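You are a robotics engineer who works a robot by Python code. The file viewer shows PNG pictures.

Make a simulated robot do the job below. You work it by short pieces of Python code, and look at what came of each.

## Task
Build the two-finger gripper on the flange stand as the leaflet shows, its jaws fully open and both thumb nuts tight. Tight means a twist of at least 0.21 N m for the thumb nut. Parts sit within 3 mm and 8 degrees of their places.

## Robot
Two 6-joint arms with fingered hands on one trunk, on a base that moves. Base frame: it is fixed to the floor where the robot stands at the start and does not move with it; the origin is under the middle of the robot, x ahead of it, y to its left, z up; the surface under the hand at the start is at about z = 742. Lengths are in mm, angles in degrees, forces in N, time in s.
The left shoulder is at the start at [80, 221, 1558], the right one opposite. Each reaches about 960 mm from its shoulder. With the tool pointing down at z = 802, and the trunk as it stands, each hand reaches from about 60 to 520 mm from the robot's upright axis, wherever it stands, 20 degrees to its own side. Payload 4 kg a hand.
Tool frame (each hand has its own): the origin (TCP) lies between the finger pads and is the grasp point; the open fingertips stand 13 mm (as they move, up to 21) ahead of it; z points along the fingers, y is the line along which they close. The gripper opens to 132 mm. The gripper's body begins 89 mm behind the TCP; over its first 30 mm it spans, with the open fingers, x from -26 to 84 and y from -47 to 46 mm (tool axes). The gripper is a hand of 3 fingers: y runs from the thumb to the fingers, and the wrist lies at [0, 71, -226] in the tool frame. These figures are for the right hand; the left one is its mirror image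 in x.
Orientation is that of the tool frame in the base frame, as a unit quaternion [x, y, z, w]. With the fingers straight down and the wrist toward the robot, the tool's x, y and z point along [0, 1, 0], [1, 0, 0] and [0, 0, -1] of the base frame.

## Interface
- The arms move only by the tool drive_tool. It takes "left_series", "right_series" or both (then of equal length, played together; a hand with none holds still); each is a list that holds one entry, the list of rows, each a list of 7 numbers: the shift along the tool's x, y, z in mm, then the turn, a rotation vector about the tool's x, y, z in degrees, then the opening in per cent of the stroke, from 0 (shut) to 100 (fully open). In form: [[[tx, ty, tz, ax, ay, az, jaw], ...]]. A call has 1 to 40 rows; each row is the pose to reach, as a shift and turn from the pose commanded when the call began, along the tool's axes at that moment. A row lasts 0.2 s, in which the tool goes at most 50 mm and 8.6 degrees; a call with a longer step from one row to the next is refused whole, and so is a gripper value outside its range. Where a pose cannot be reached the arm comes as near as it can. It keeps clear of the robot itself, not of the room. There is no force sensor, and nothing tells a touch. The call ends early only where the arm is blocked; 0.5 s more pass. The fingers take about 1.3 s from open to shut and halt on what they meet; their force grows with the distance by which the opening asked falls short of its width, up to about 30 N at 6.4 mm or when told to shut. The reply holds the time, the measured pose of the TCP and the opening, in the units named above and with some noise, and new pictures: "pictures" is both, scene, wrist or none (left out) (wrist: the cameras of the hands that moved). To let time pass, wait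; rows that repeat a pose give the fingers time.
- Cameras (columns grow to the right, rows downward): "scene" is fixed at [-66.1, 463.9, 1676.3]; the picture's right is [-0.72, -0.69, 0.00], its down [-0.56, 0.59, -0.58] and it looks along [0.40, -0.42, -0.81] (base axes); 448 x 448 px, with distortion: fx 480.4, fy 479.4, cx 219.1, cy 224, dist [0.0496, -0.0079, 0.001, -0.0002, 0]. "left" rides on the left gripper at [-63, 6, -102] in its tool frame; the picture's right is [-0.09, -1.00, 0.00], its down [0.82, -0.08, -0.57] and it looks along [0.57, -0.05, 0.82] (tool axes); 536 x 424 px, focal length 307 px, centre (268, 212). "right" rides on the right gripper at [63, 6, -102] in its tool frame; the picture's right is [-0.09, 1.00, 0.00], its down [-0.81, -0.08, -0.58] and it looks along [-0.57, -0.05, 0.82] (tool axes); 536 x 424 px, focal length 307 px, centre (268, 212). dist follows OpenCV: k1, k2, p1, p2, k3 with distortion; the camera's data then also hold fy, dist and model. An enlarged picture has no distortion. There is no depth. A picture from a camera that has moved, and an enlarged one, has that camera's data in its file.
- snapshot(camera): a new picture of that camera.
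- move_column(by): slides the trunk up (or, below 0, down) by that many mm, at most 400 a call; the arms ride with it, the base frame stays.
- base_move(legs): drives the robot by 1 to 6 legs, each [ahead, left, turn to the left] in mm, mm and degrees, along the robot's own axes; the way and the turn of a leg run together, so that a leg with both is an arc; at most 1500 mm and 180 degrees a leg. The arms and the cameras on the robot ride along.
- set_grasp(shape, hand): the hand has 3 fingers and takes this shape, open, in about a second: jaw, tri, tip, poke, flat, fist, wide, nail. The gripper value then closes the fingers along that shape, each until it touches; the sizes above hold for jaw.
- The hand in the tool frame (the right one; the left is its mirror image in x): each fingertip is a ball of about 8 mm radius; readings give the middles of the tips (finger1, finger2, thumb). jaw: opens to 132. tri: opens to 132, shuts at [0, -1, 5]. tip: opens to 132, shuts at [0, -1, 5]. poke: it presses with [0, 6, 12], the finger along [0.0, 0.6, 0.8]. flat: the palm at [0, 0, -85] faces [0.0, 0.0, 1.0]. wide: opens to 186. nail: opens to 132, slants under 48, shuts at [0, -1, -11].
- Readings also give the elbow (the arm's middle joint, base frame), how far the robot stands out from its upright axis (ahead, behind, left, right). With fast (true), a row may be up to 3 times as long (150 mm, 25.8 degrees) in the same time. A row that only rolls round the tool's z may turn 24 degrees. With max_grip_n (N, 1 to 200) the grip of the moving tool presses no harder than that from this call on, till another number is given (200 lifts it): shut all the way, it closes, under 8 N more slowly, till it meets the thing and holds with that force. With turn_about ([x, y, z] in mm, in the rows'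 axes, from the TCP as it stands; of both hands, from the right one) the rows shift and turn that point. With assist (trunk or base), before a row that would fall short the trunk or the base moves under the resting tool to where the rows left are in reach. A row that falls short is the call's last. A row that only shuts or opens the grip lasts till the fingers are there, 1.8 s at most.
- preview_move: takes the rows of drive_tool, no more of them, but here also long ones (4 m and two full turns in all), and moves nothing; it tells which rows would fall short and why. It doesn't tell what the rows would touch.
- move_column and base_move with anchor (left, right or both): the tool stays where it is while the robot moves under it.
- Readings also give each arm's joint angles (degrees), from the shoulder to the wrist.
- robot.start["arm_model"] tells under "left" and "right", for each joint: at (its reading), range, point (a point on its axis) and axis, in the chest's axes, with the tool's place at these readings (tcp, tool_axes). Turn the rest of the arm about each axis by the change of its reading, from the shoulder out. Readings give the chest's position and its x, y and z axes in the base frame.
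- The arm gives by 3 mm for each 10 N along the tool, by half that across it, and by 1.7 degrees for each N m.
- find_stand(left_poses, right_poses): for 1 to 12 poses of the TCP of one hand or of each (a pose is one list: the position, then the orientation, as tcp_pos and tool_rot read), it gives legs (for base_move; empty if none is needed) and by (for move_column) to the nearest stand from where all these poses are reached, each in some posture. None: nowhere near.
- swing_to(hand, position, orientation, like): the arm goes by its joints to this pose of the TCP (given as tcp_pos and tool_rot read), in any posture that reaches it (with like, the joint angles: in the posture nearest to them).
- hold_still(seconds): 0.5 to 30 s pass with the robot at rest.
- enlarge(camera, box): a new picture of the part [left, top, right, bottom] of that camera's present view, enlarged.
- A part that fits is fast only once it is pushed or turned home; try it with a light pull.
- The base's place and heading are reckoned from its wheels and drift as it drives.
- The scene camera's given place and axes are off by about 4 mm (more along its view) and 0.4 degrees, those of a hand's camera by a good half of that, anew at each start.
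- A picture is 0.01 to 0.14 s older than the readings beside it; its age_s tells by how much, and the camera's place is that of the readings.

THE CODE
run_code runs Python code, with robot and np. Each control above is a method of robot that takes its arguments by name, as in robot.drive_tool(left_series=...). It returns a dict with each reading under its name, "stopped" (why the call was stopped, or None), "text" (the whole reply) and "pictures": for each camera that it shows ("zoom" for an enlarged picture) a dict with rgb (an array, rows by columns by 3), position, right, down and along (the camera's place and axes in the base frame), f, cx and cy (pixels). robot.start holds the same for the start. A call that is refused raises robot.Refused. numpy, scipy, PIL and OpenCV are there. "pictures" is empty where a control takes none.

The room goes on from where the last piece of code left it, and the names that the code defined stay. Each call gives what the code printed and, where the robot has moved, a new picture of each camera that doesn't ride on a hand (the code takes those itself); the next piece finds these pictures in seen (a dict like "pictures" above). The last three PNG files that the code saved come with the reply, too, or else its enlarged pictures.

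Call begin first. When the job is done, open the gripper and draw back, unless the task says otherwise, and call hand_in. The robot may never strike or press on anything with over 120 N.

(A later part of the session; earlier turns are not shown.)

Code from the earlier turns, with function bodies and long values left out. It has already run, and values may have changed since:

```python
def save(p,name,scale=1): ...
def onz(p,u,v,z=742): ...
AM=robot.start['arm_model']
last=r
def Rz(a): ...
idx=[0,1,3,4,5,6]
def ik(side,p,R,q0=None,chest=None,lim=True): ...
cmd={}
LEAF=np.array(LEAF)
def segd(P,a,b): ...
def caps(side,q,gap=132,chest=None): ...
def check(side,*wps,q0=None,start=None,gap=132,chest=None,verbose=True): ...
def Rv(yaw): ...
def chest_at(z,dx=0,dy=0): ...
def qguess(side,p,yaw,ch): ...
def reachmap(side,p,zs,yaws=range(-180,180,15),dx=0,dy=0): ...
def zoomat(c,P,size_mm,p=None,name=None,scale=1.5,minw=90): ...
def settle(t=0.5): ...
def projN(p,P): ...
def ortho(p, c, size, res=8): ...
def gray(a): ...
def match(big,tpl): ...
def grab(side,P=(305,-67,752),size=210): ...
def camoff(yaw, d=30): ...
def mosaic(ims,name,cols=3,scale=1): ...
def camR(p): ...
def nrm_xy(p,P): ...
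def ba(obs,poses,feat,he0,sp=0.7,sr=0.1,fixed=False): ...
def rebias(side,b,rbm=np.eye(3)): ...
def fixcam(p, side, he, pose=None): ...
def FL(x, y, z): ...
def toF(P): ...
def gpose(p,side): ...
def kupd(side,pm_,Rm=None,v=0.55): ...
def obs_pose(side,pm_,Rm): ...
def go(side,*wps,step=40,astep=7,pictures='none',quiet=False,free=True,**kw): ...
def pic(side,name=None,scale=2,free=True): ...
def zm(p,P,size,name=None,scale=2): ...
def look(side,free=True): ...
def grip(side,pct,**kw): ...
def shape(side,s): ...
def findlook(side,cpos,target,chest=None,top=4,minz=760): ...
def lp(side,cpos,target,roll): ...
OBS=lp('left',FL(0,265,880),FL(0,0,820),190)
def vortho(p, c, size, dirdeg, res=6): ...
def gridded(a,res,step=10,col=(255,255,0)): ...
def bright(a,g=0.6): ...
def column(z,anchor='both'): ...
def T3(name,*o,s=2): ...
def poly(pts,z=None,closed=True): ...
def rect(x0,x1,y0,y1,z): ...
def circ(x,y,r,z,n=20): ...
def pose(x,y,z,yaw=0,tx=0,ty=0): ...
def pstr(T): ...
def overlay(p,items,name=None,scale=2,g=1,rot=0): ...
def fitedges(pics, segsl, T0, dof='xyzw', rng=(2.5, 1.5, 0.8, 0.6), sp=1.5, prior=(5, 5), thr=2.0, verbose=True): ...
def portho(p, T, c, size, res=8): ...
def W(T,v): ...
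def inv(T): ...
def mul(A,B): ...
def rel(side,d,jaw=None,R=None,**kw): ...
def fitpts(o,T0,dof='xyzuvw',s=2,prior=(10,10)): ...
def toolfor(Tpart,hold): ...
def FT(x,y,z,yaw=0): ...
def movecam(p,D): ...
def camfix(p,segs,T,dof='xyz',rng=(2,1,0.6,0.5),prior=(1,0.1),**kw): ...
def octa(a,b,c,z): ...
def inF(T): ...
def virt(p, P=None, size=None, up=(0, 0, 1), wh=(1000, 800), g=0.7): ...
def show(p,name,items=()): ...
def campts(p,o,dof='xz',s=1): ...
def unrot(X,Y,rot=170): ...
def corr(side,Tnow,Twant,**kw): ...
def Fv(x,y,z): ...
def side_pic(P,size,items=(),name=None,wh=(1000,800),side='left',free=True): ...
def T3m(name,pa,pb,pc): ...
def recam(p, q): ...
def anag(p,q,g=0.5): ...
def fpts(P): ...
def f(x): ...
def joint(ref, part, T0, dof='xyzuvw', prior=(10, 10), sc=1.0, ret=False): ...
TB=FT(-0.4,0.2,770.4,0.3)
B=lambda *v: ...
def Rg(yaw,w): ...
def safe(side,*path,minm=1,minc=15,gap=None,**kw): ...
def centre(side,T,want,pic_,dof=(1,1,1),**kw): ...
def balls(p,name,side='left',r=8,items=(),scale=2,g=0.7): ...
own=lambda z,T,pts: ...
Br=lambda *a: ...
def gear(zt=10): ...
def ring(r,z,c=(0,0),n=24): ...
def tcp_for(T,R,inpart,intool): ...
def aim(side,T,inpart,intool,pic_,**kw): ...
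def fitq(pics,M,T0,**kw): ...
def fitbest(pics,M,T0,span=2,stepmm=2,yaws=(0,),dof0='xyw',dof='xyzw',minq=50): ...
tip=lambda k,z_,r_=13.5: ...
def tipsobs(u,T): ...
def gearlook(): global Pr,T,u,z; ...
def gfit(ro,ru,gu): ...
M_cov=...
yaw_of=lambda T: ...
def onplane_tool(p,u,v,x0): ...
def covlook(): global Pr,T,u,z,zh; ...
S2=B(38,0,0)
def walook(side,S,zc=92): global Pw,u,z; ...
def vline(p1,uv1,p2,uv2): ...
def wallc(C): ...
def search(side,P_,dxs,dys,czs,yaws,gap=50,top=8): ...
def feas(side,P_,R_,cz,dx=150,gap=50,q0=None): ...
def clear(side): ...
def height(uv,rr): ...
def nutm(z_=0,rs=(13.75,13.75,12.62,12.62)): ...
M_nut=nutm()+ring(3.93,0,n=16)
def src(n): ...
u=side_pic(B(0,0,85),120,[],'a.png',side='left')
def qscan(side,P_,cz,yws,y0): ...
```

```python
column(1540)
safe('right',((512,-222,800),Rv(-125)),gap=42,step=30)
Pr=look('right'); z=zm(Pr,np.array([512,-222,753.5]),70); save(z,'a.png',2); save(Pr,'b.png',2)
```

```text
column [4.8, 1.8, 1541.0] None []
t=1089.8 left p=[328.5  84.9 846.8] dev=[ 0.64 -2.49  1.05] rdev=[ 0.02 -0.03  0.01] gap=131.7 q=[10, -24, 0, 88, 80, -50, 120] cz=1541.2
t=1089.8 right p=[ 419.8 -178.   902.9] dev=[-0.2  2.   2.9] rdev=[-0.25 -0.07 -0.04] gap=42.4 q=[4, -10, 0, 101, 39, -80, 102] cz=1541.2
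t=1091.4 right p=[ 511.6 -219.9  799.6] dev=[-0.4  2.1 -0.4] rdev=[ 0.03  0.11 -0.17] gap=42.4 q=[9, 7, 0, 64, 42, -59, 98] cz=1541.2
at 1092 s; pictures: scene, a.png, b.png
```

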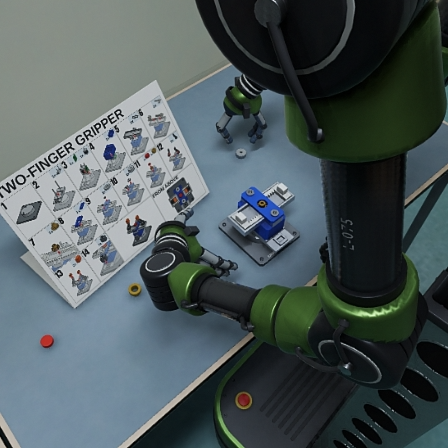

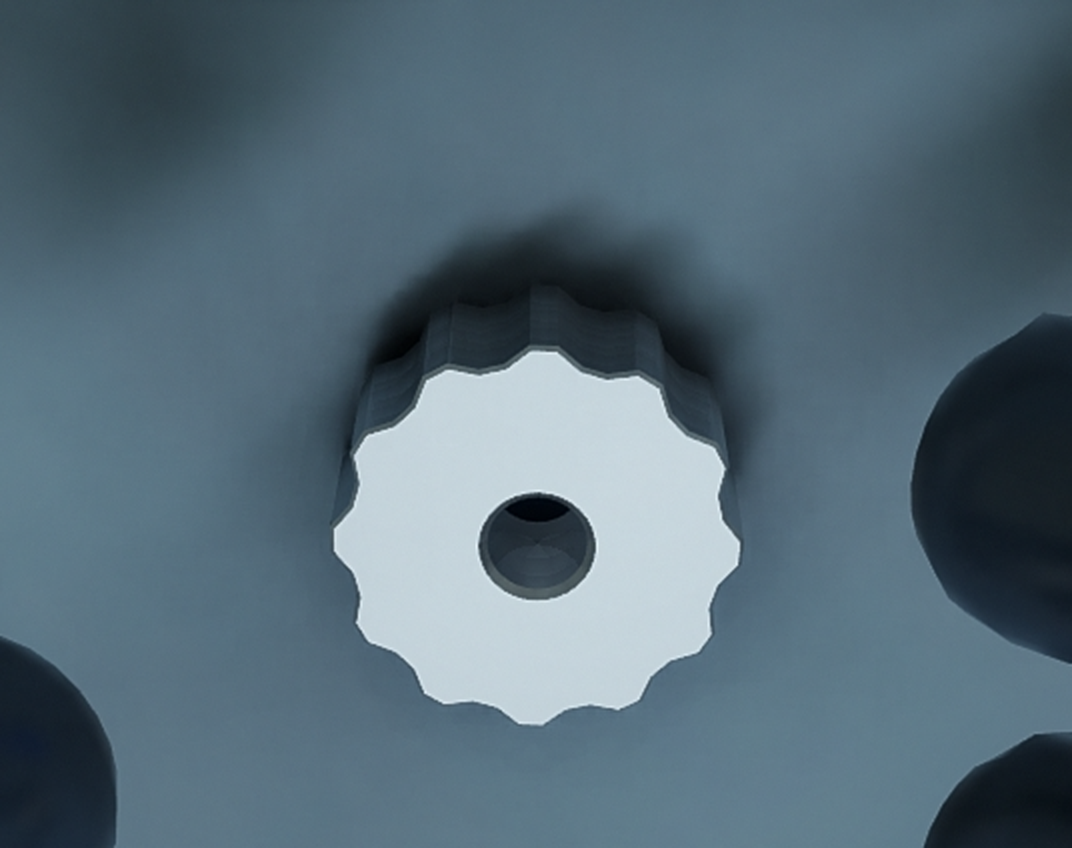

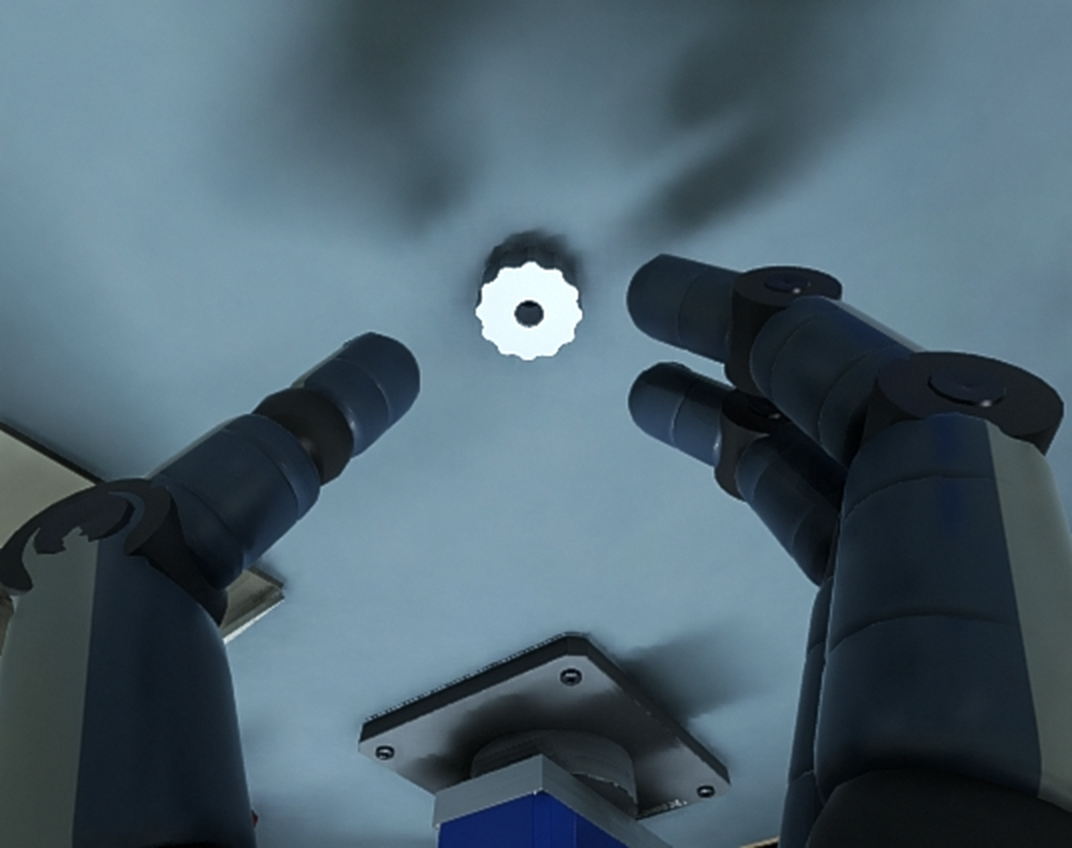

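```python
c_=onz(z,537/2,546/2,753.5); print(c_)
T=fitbest([z],M_nut,pose(*c_,0),span=0,yaws=range(0,30,4),dof0='xyw',dof='xyw')
ny=yaw_of(T); yw=ny+15; yw=yw+30*round((-120-yw)/30); print(ny,yw)
Rn=Rg(yw,24) if False else Rv(yw)
safe('right',(tcp_for(T,Rn,(0,0,0),(0,1.5,20)),Rn),step=12,gap=42)
Pr=look('right'); z=zm(Pr,T[0],60); T=fitbest([z],M_nut,T,span=3,stepmm=1.5,dof0='xyw',dof='xyzw'); print(W(inv(Pr['tool']),T[0]))
aim('right',T,(0,0,0),(0,1.5,7),Pr,step=5)
Pr=look('right'); z=zm(Pr,T[0],60); T=fitbest([z],M_nut,T,span=3,stepmm=1.5,dof0='xyw',dof='xyzw'); print(W(inv(Pr['tool']),T[0]))
balls(z,'a.png','right',items=[(M_nut,T)])
```

```text
[ 505.46 -216.36  753.5 ]
best [ 505.38 -216.31  753.5 ] yaw 17.37 tilt(x,y) -0.00,0.00 100.0
17.367879267337695 -117.6321207326623
t=1093.0 right p=[ 506.6 -214.2  772.7] dev=[ 0.52  0.78 -0.8 ] rdev=[-0.03 -0.11 -0.13] gap=42.4 q=[8, 9, 0, 56, 45, -59, 88] cz=1539.9
best [ 506.07 -215.61  753.51] yaw 17.43 tilt(x,y) -0.00,0.00 100.0
[-0.14  0.45 19.56]
t=1094.6 right p=[ 508.5 -214.9  761.5] dev=[ 1.74 -0.65  0.99] rdev=[ 0.01 -0.09 -0.1 ] gap=42.4 q=[8, 11, 0, 52, 46, -57, 85] cz=1539.9
best [ 506.16 -215.52  753.44] yaw 17.40 tilt(x,y) -0.00,0.00 100.0
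[-0.79  1.4   7.58]
at 1095 s; pictures: scene, a.png
```

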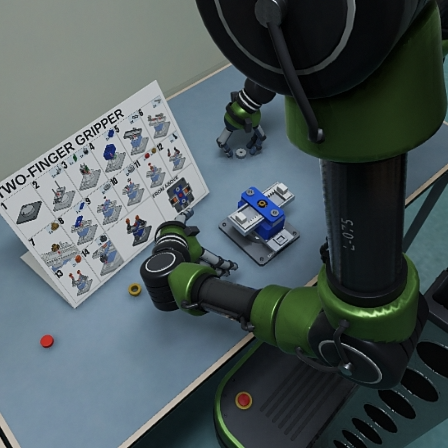

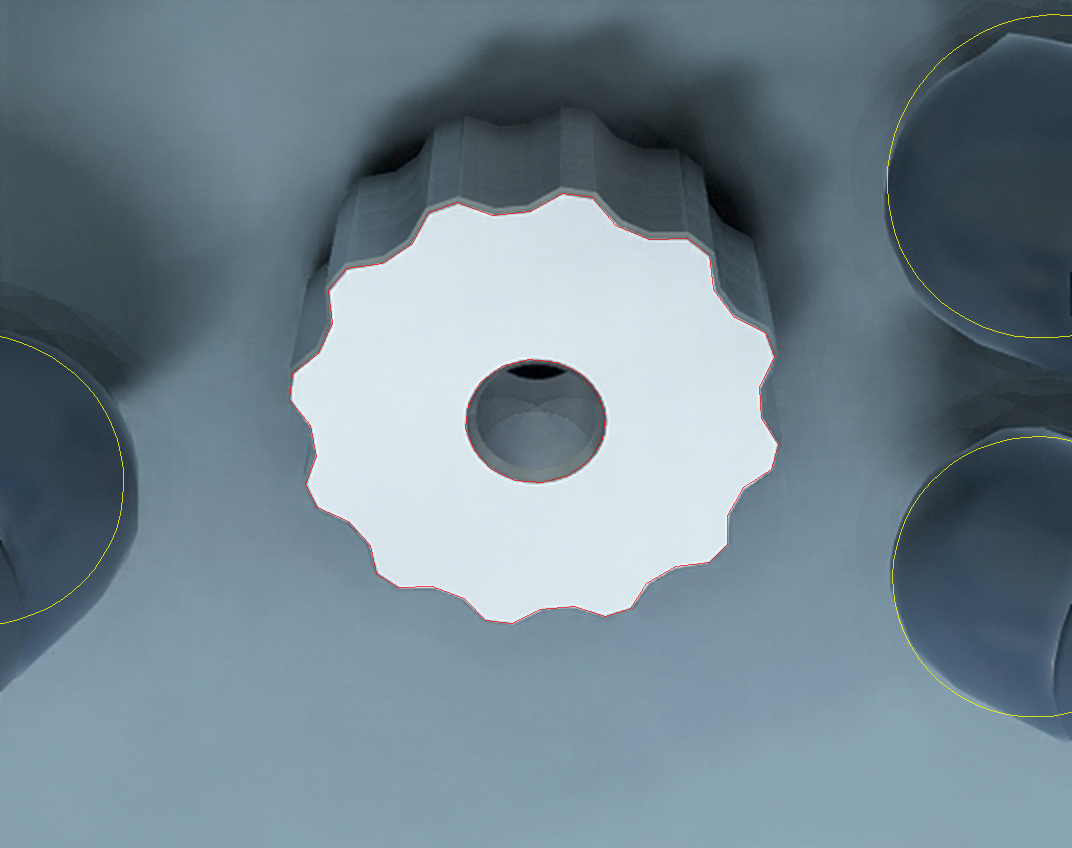

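```python
aim('right',T,(0,0,0),(0,1.8,2.4),Pr,step=2,free=False)
Pr=look('right',False); z=zm(Pr,T[0],60); T=fitbest([z],M_nut,T,span=1.5,stepmm=1.5,dof0='xyw',dof='xyzw'); print(W(inv(Pr['tool']),T[0]))
grip('right',0,max_grip_n=8); settle(0.7)
rel('right',(0,0,12),step=3,free=False)
Pr=look('right'); z=zm(Pr,W(Pr['tool'],(0,1.8,2.4)),60)
T=fitbest([z],M_nut,(W(Pr['tool'],(0,1.8,2.4)),T[1]),span=1.5,stepmm=1.5,dof0='xyw',dof='xyzuvw'); HN=mul(inv(Pr['tool']),T); print(HN[0],last['right_fingertips'],last['right_finger_gap'])
balls(z,'a.png','right',items=[(M_nut,T)])
```

```text
t=1096.1 right p=[ 505.9 -215.   757.2] dev=[-1.1  -1.07  1.36] rdev=[ 0.01 -0.07 -0.06] gap=42.4 q=[8, 12, 0, 50, 47, -56, 84] cz=1539.9
best [ 506.25 -217.26  753.67] yaw 17.43 tilt(x,y) -0.00,0.00 100.0
[-0.45  1.48  3.24]
 grip 0 gap 21.4 [[11.9, 18.0, 4.9], [-11.8, 18.0, 4.9], [0.1, -18.1, 3.4]] 
t=1100.0 right p=[ 505.2 -212.8  768.7] dev=[-1.8   1.13  0.86] rdev=[ 0.01 -0.07 -0.06] gap=21.4 q=[8, 10, 0, 54, 45, -58, 87] cz=1539.9
best [ 505.41 -215.85  765.09] yaw 17.90 tilt(x,y) 0.42,-1.24 84.0
[-0.38  2.02  2.77] [[11.9, 18.0, 4.9], [-11.8, 18.0, 4.9], [0.1, -18.1, 3.4]] 21.4
at 1101 s; pictures: scene, a.png
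```

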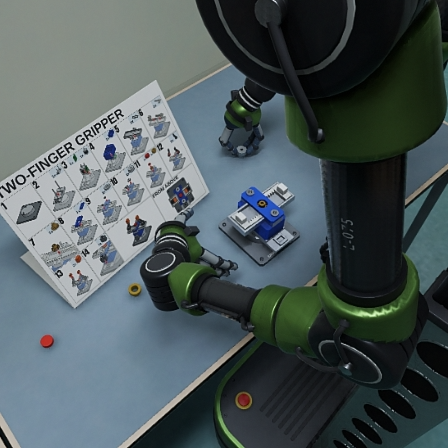

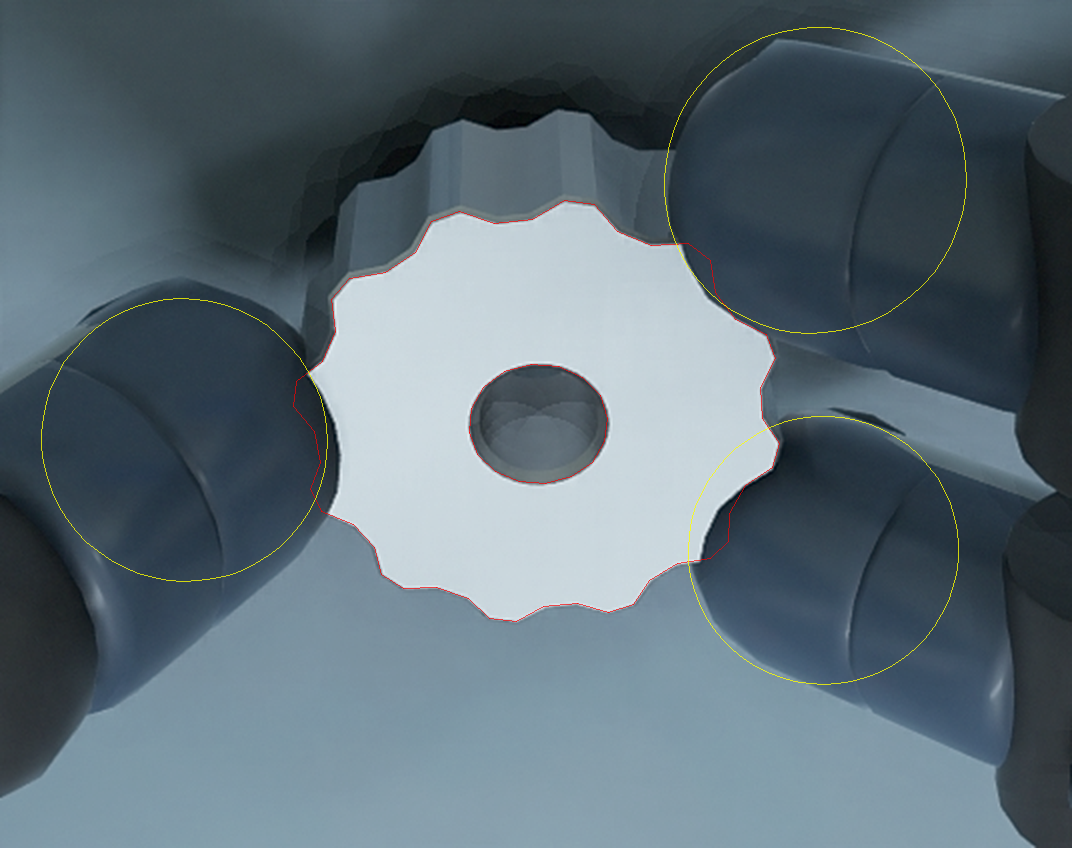

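```python
safe('right',((500,-215,880),Rn),((420,-140,905),Rv(-100)),step=25,gap=25)
column(1585)
Tn=pose(*B(38,0,90+12+6),yaw_of(T)+(-95-yw))
Tt=toolfor(Tn,HN)
safe('right',(Tt[0]+[0,0,15],Tt[1]),Tt,step=15,gap=25)
def nutlook(side,S,zc=95,size=60,free=False):
    global Pw,z,u
    Pw=look(side,free); z=zm(Pw,W(Pw['tool'],(0,0,10)),70); overlay(z,[],'b.png',g=0.7)
    u=side_pic(S+[0,0,zc],size,[],'a.png',side='right' if side=='left' else 'left'); print(last[side+'_fingertips'],last[side+'_finger_gap'])
nutlook('right',S2,98)
```

```text
t=1103.0 right p=[ 417.6 -139.8  905. ] dev=[-2.4  0.2  0. ] rdev=[ 0.11 -0.01  0.24] gap=21.3 q=[-2, -9, 0, 100, 39, -83, 100] cz=1540.4
column [2.9, 2.1, 1583.1] None []
t=1104.7 left p=[327.8  87.9 846.2] dev=[-0.62  2.7  -0.47] rdev=[0.04 0.01 0.1 ] gap=131.7 q=[11, -20, 0, 76, 86, -49, 110] cz=1582.7
t=1104.7 right p=[ 418.8 -140.3  905.1] dev=[-1.2 -0.3  0.1] rdev=[ 0.12  0.1  -0.1 ] gap=21.6 q=[-2, -8, 0, 92, 40, -78, 95] cz=1582.7
t=1106.9 right p=[349.6 -67.6 883. ] dev=[ 0.21 -2.18  1.88] rdev=[ 0.35 -0.2   0.  ] gap=21.6 q=[-18, -14, 0, 94, 39, -68, 102] cz=1582.7
[[11.9, 18.0, 4.9], [-11.8, 18.0, 4.9], [0.1, -18.1, 3.4]] 21.6
at 1108 s; pictures: scene, b.png, a.png
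```

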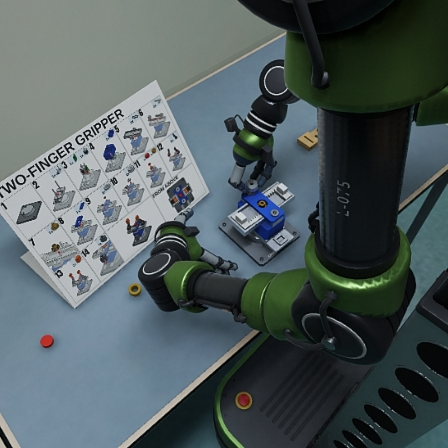

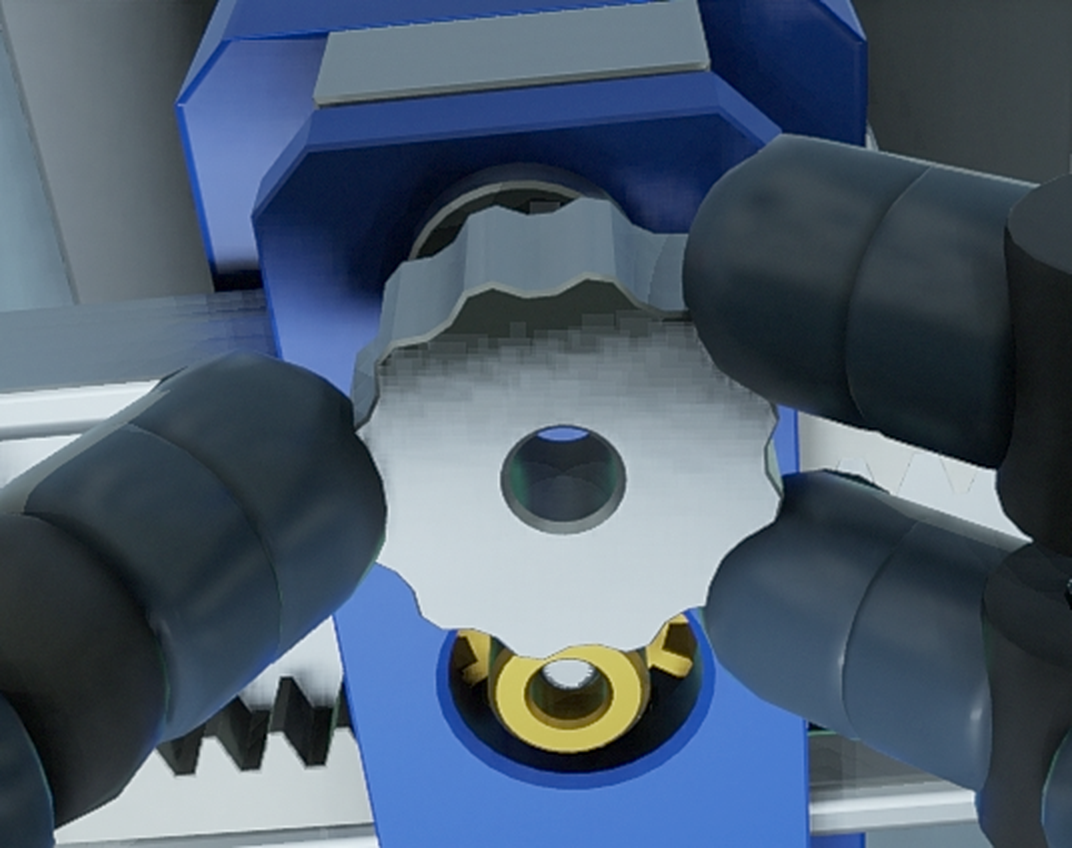

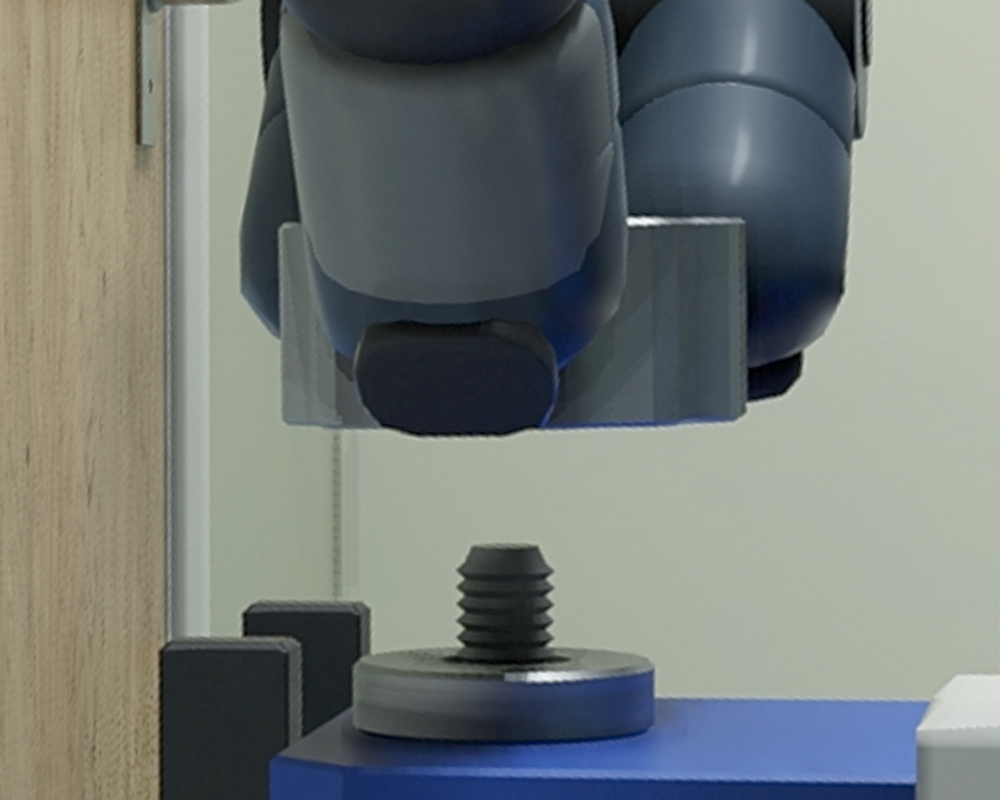

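```python
Tn=fitbest([z],M_nut,mul(Pw['tool'],HN),span=0,dof0='xyw',dof='xyzuvw'); HN=mul(inv(Pw['tool']),Tn); print(HN[0])
Tc=fitbest([z],M_cov,pose(*B(0,0,78.5),yaw_of(TB)),span=3,stepmm=1.5,dof0='xyw',dof='xyzw',minq=20)
Tw,q_=fitq([z],ring(8.55,0),(W(Tc,(38,0,4)),np.eye(3)),dof='xy',rng=(1.2,0.8,0.6)); print(q_,W(inv(Tc),Tw[0]),'nut bottom in cover',W(inv(Tc),W(Tn,(0,0,-12))))
overlay(z,[(M_nut,Tn),(M_cov,Tc),(ring(8.55,0),Tw)],'b.png',g=0.7)
```

```text
best [349.07 -69.35 880.32] yaw 40.51 tilt(x,y) 0.11,0.48 81.0
[-0.35  1.8   2.85]
best [310.53 -63.77 849.44] yaw -4.98 tilt(x,y) -0.00,0.00 38.0
33.0 [37.72 -0.35  4.  ] nut bottom in cover [38.78 -2.2  18.88]
at 1108 s; pictures: b.png
```

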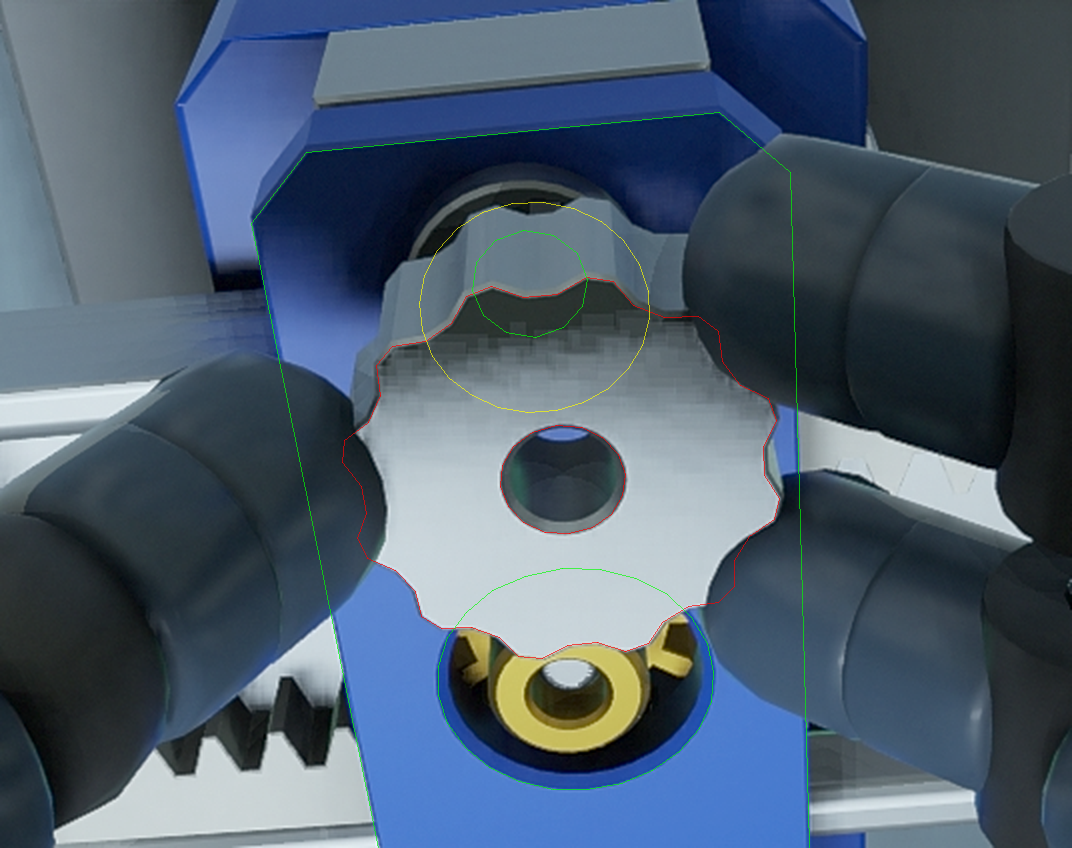

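```python
pts=[onz(z,a/2,b/2,Tc[0][2]+4) for a,b in ((423,250),(447,217),(485,196),(530,190),(572,196))]
P2=np.array([W(inv(Tc),p)[:2] for p in pts])
from scipy.optimize import least_squares
cw=least_squares(lambda c:np.linalg.norm(P2-c,axis=1)-8.55,[39,0]).x; print(cw)
nb=W(inv(Tc),W(Tn,(0,0,-12)))
rel('right',TB[1]@np.array([0.5,cw[1]-nb[1],-5.5]),step=2,free=False)
nutlook('right',S2,95)
def nutrel(z,side='right'):
    global Tn,Tc,HN
    Tn=fitbest([z],M_nut,mul(Pw['tool'],HN),span=0,dof0='xyw',dof='xyzuvw'); H=mul(inv(Pw['tool']),Tn)
    Tc=fitbest([z],M_cov,Tc,span=3,stepmm=1.5,dof0='xyw',dof='xyzw',minq=15)
    print('hold',H[0],'nut bottom in cover',W(inv(Tc),W(Tn,(0,0,-12))))
    overlay(z,[(M_nut,Tn),(M_cov,Tc)],'b.png',g=0.7)
nutrel(z)
```

```text
[38.8   0.09]
t=1108.8 right p=[348.9 -64.1 877. ] dev=[-1.18 -0.91  1.38] rdev=[ 0.24 -0.19  0.01] gap=21.6 q=[-18, -14, 0, 92, 39, -67, 102] cz=1582.7
[[11.9, 18.0, 4.9], [-11.8, 18.0, 4.9], [0.1, -18.1, 3.4]] 21.6
best [349.32 -67.24 874.97] yaw 40.65 tilt(x,y) -0.12,0.82 81.0
best [310.12 -63.99 849.7 ] yaw -5.00 tilt(x,y) -0.00,0.00 40.0
hold [-0.39  1.81  2.9 ] nut bottom in cover [39.17  0.14 13.28]
at 1110 s; pictures: scene, a.png, b.png
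```

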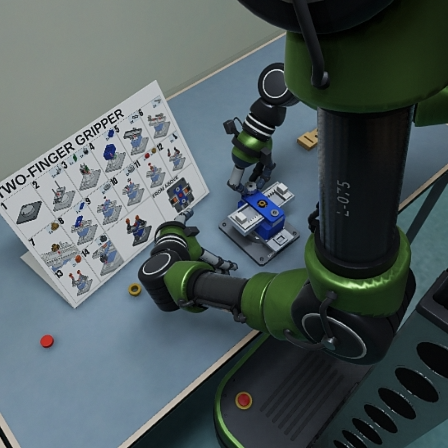

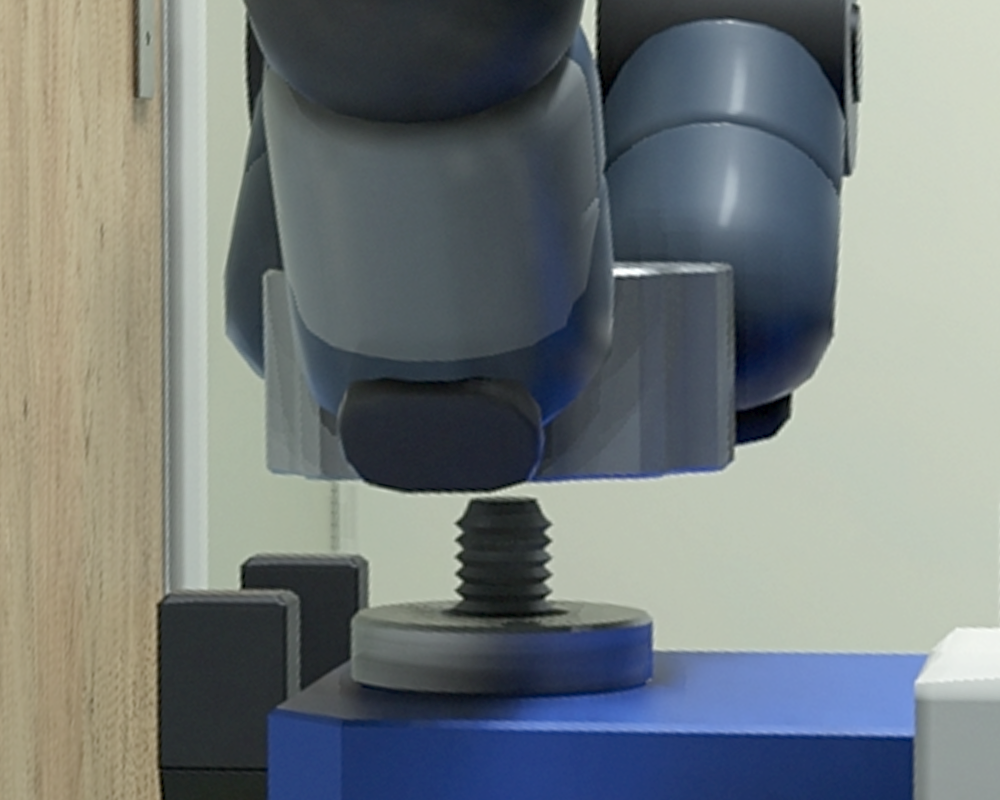

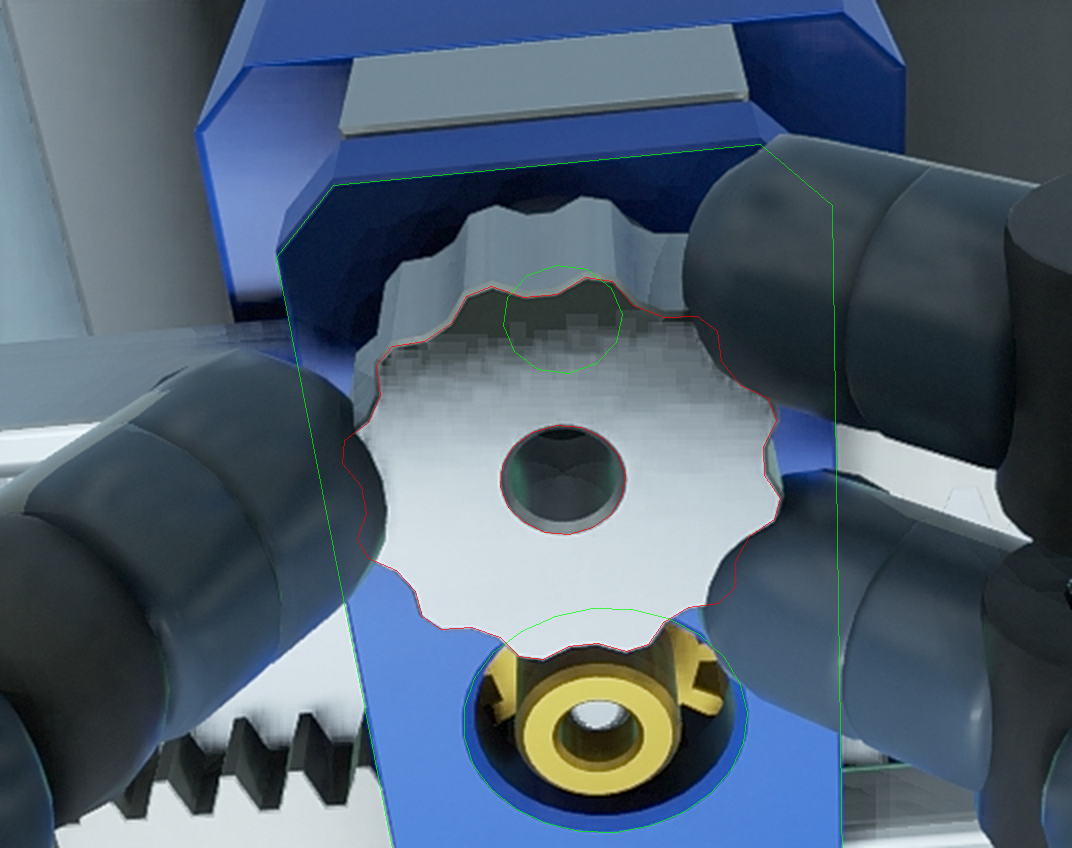

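```python
rel('right',(0,0,2.5),free=False)
base0=(cmd['right'][0].copy(),cmd['right'][1].copy()); C0=W(base0,HN[0])
tyaw=lambda R:np.degrees(np.arctan2(R[1,1],R[0,1]))
y00=tyaw(base0[1]); print(y00)
def rollpose(base,C,yaw,d=(0,0,0)):
    Q=Rz(yaw-tyaw(base[1])); return (C+Q@(base[0]-C)+np.array(d,float),Q@base[1])
def rollto(side,base,C,ya,yb,dfun=lambda y:(0,0,0),astep=7.5,**kw):
    n=int(np.ceil(abs(yb-ya)/astep-1e-6)); wps=[rollpose(base,C,y,dfun(y)) for y in np.linspace(ya,yb,n+1)[1:]]
    return go(side,*wps,astep=8.4,step=40,free=False,**kw)
cal={}
yc=y00
for yw_ in (-12,-20,-50,-80,-110,-140):
    rollto('right',base0,C0,yc,yw_,quiet=True); yc=yw_
    if yw_==-12: continue
    Pw=look('right',False); z=zm(Pw,W(Pw['tool'],(0,0,12)),110)
    Tn=fitbest([z],M_nut,mul(Pw['tool'],HN),span=0,dof0='xyw',dof='xyzuvw')
    Tc_=fitbest([z],M_cov,Tc,span=3,stepmm=1.5,dof0='xyw',dof='xyzw',minq=10)
    cal[yw_]=W(inv(Tc_),W(Tn,(0,0,-6))); print(yw_,cal[yw_],last['right_joint angles'])
    if yw_ in(-20,-140): overlay(z,[(M_nut,Tn),(M_cov,Tc_)],'a.png' if yw_==-20 else 'b.png',g=0.7)
```

```text
t=1110.3 right p=[349.8 -63.2 880.8] dev=[-0.28 -0.01  2.68] rdev=[ 0.35 -0.31  0.01] gap=21.6 q=[-19, -14, 0, 93, 39, -67, 102] cz=1582.7
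-95.04145875575679
best [349.12 -65.49 875.81] yaw 115.76 tilt(x,y) -0.85,0.17 85.0
best [310.18 -63.46 849.75] yaw -4.92 tilt(x,y) -0.00,0.00 34.0
-20 [38.96  1.23 20.06] [-22.4, -2.0, 0.0, 81.4, 26.0, -108.6, 44.4]
best [349.41 -64.42 874.5 ] yaw 85.63 tilt(x,y) -0.76,0.48 75.0
best [313.76 -61.71 851.53] yaw -4.75 tilt(x,y) -0.00,0.00 47.0
-50 [35.7   0.17 16.97] [-19.1, -6.1, 0.0, 85.6, 36.0, -94.9, 67.3]
best [351.02 -64.15 875.44] yaw 55.89 tilt(x,y) 0.33,0.29 73.0
best [310.8  -62.74 848.86] yaw -5.07 tilt(x,y) -0.00,0.00 54.0
-80 [40.16  2.17 20.57] [-17.9, -10.9, 0.0, 90.1, 40.1, -77.3, 89.2]
best [348.48 -64.94 877.2 ] yaw 25.82 tilt(x,y) 0.64,0.35 85.0
best [308.94 -62.65 849.78] yaw -4.87 tilt(x,y) -0.00,0.00 51.0
-110 [39.55  1.14 21.41] [-20.4, -15.8, 0.0, 94.3, 36.0, -56.7, 116.1]
best [349.81 -66.83 875.46] yaw -4.09 tilt(x,y) 1.17,0.63 82.0
best [310.77 -63.75 848.96] yaw -4.79 tilt(x,y) -0.00,0.00 34.0
-140 [39.09  0.31 20.5 ] [-26.6, -18.5, 0.0, 96.5, 14.2, -40.6, 158.7]
at 1122 s; pictures: scene, a.png, b.png
```

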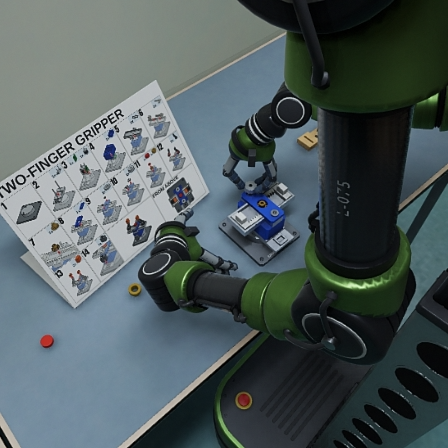

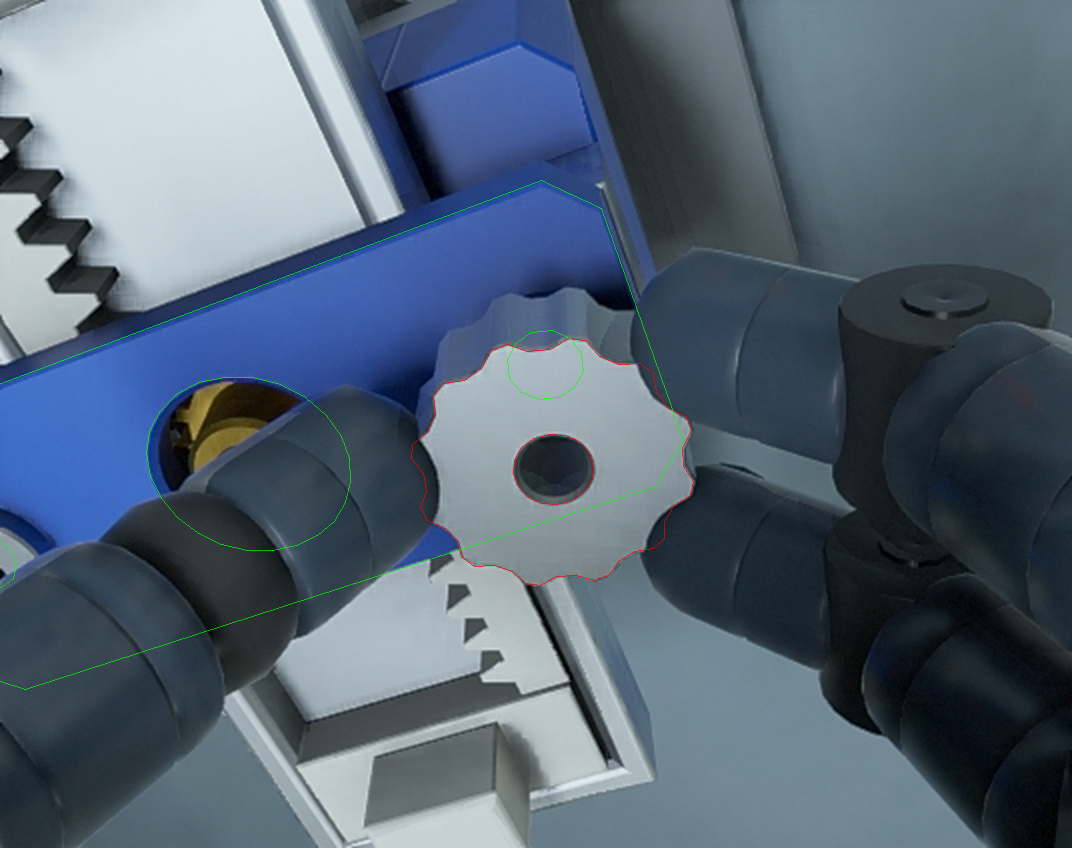

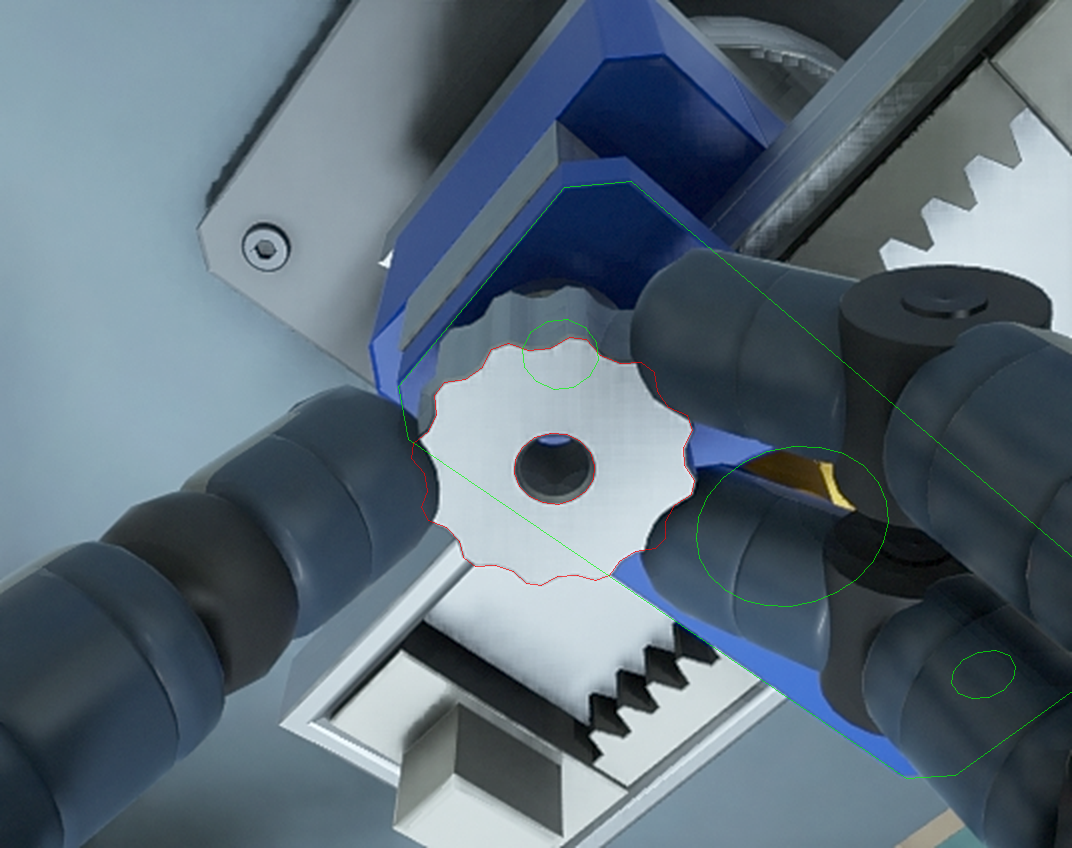

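```python
rollto('right',base0,C0,yc,y00,quiet=True); yc=y00
nutlook('right',S2,95); nutrel(z)
nb=W(inv(Tc),W(Tn,(0,0,-12)))
rel('right',TB[1]@np.array([38.9-nb[0],0.1-nb[1],12.5-nb[2]]),step=1.5,free=False)
nutlook('right',S2,95); nutrel(z)
```

```text
[[12.5, 18.2, 3.7], [-11.8, 17.4, 5.4], [0.1, -18.1, 3.4]] 21.7
best [349.29 -65.   875.21] yaw 40.65 tilt(x,y) -0.21,0.79 79.0
best [309.51 -62.36 848.36] yaw -5.24 tilt(x,y) -0.00,0.00 44.0
hold [-0.26  1.97  2.92] nut bottom in cover [39.69  0.95 14.85]
t=1125.1 right p=[349.2 -64.2 876.7] dev=[-0.02 -0.23  0.93] rdev=[ 0.13 -0.07  0.23] gap=21.7 q=[-19, -13, 0, 92, 39, -67, 102] cz=1581.4
[[12.5, 18.2, 3.7], [-11.8, 17.4, 5.4], [0.1, -18.1, 3.4]] 21.7
best [349.22 -67.04 874.15] yaw 41.16 tilt(x,y) -0.25,0.74 79.0
best [310.34 -64.23 849.47] yaw -5.12 tilt(x,y) -0.00,0.00 41.0
hold [-0.26  1.97  2.92] nut bottom in cover [38.83  0.6  12.68]
at 1126 s; pictures: scene, a.png, b.png
```

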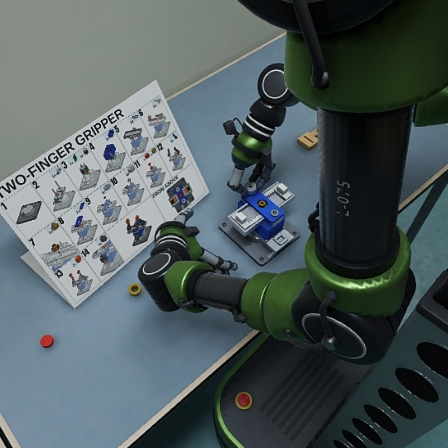

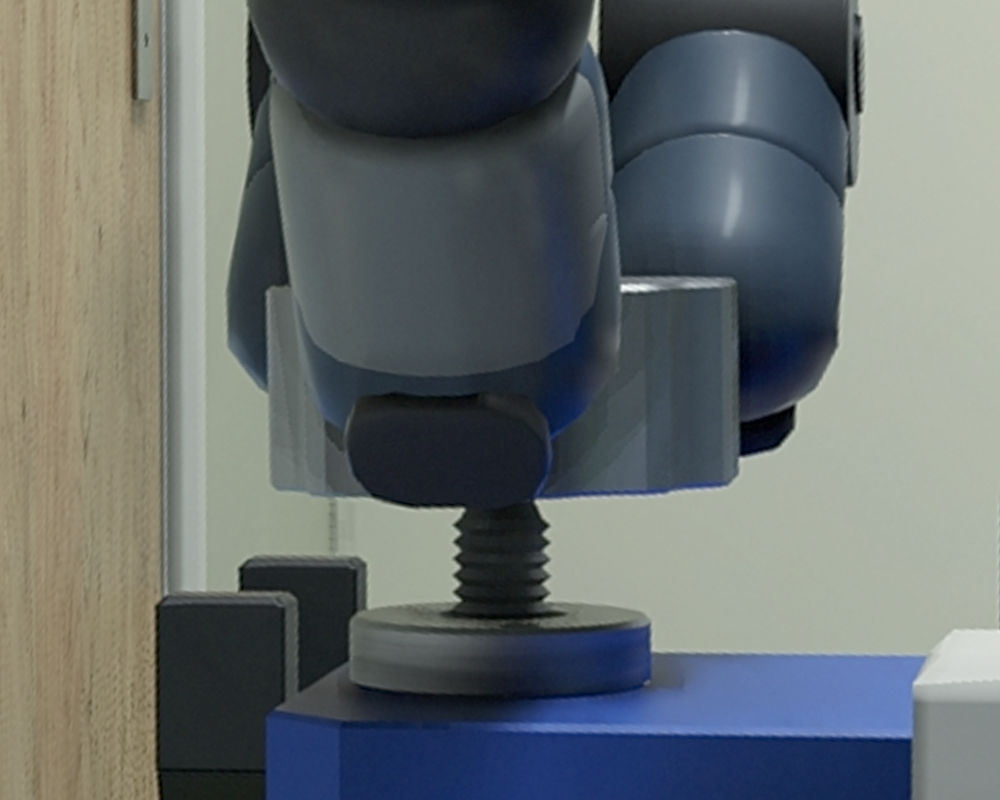

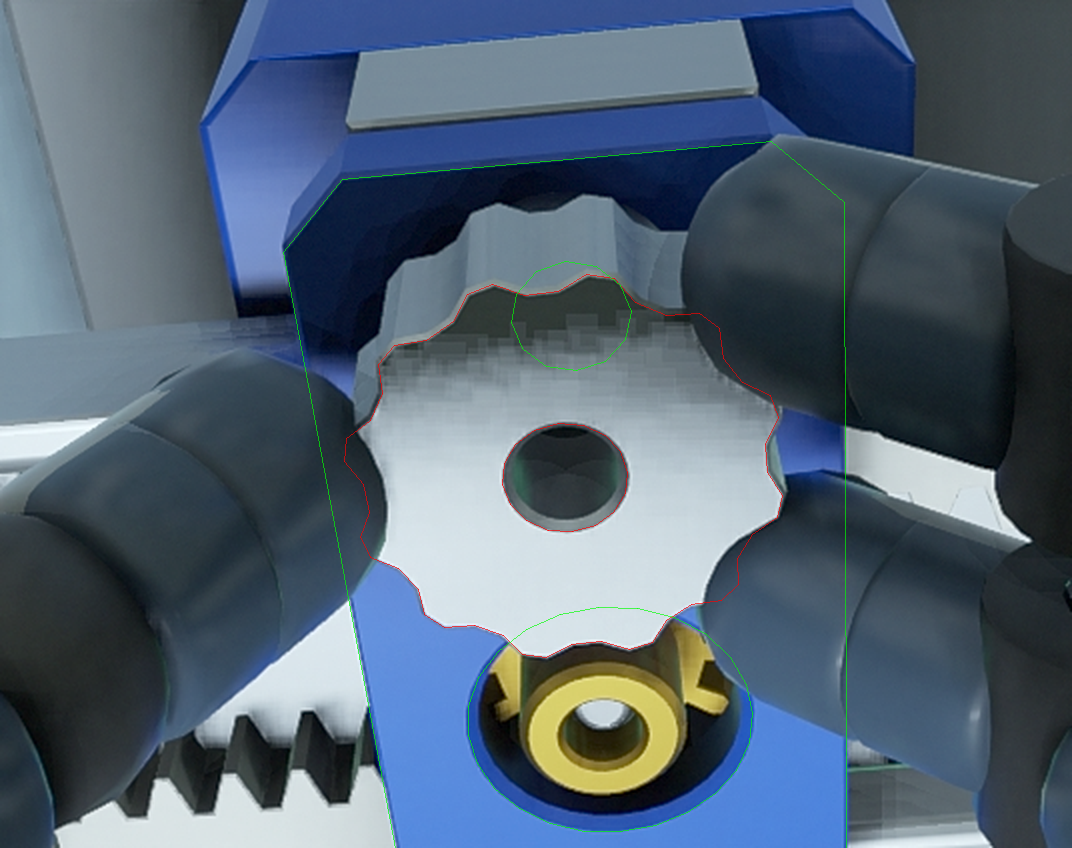

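```python
rel('right',TB[1]@np.array([0.1,-0.45,-0.3]),free=False,quiet=True)
rel('right',(0,0,-2.5),step=0.7,free=False)
nutlook('right',S2,95); nutrel(z)
```

```text
t=1127.5 right p=[349.3 -64.1 873.7] dev=[0.02 0.32 0.73] rdev=[ 0.25 -0.08  0.35] gap=22.0 q=[-18, -13, 0, 92, 40, -67, 101] cz=1581.4
[[12.5, 18.2, 3.7], [-11.8, 17.4, 5.4], [0.4, -19.1, 4.8]] 22.0
best [348.87 -66.65 869.35] yaw 41.19 tilt(x,y) -0.85,0.48 81.0
best [314.09 -64.06 848.43] yaw -5.68 tilt(x,y) -0.00,0.00 26.0
hold [-0.29  1.64  2.86] nut bottom in cover [34.78  0.68  8.93]
at 1129 s; pictures: scene, a.png, b.png
```

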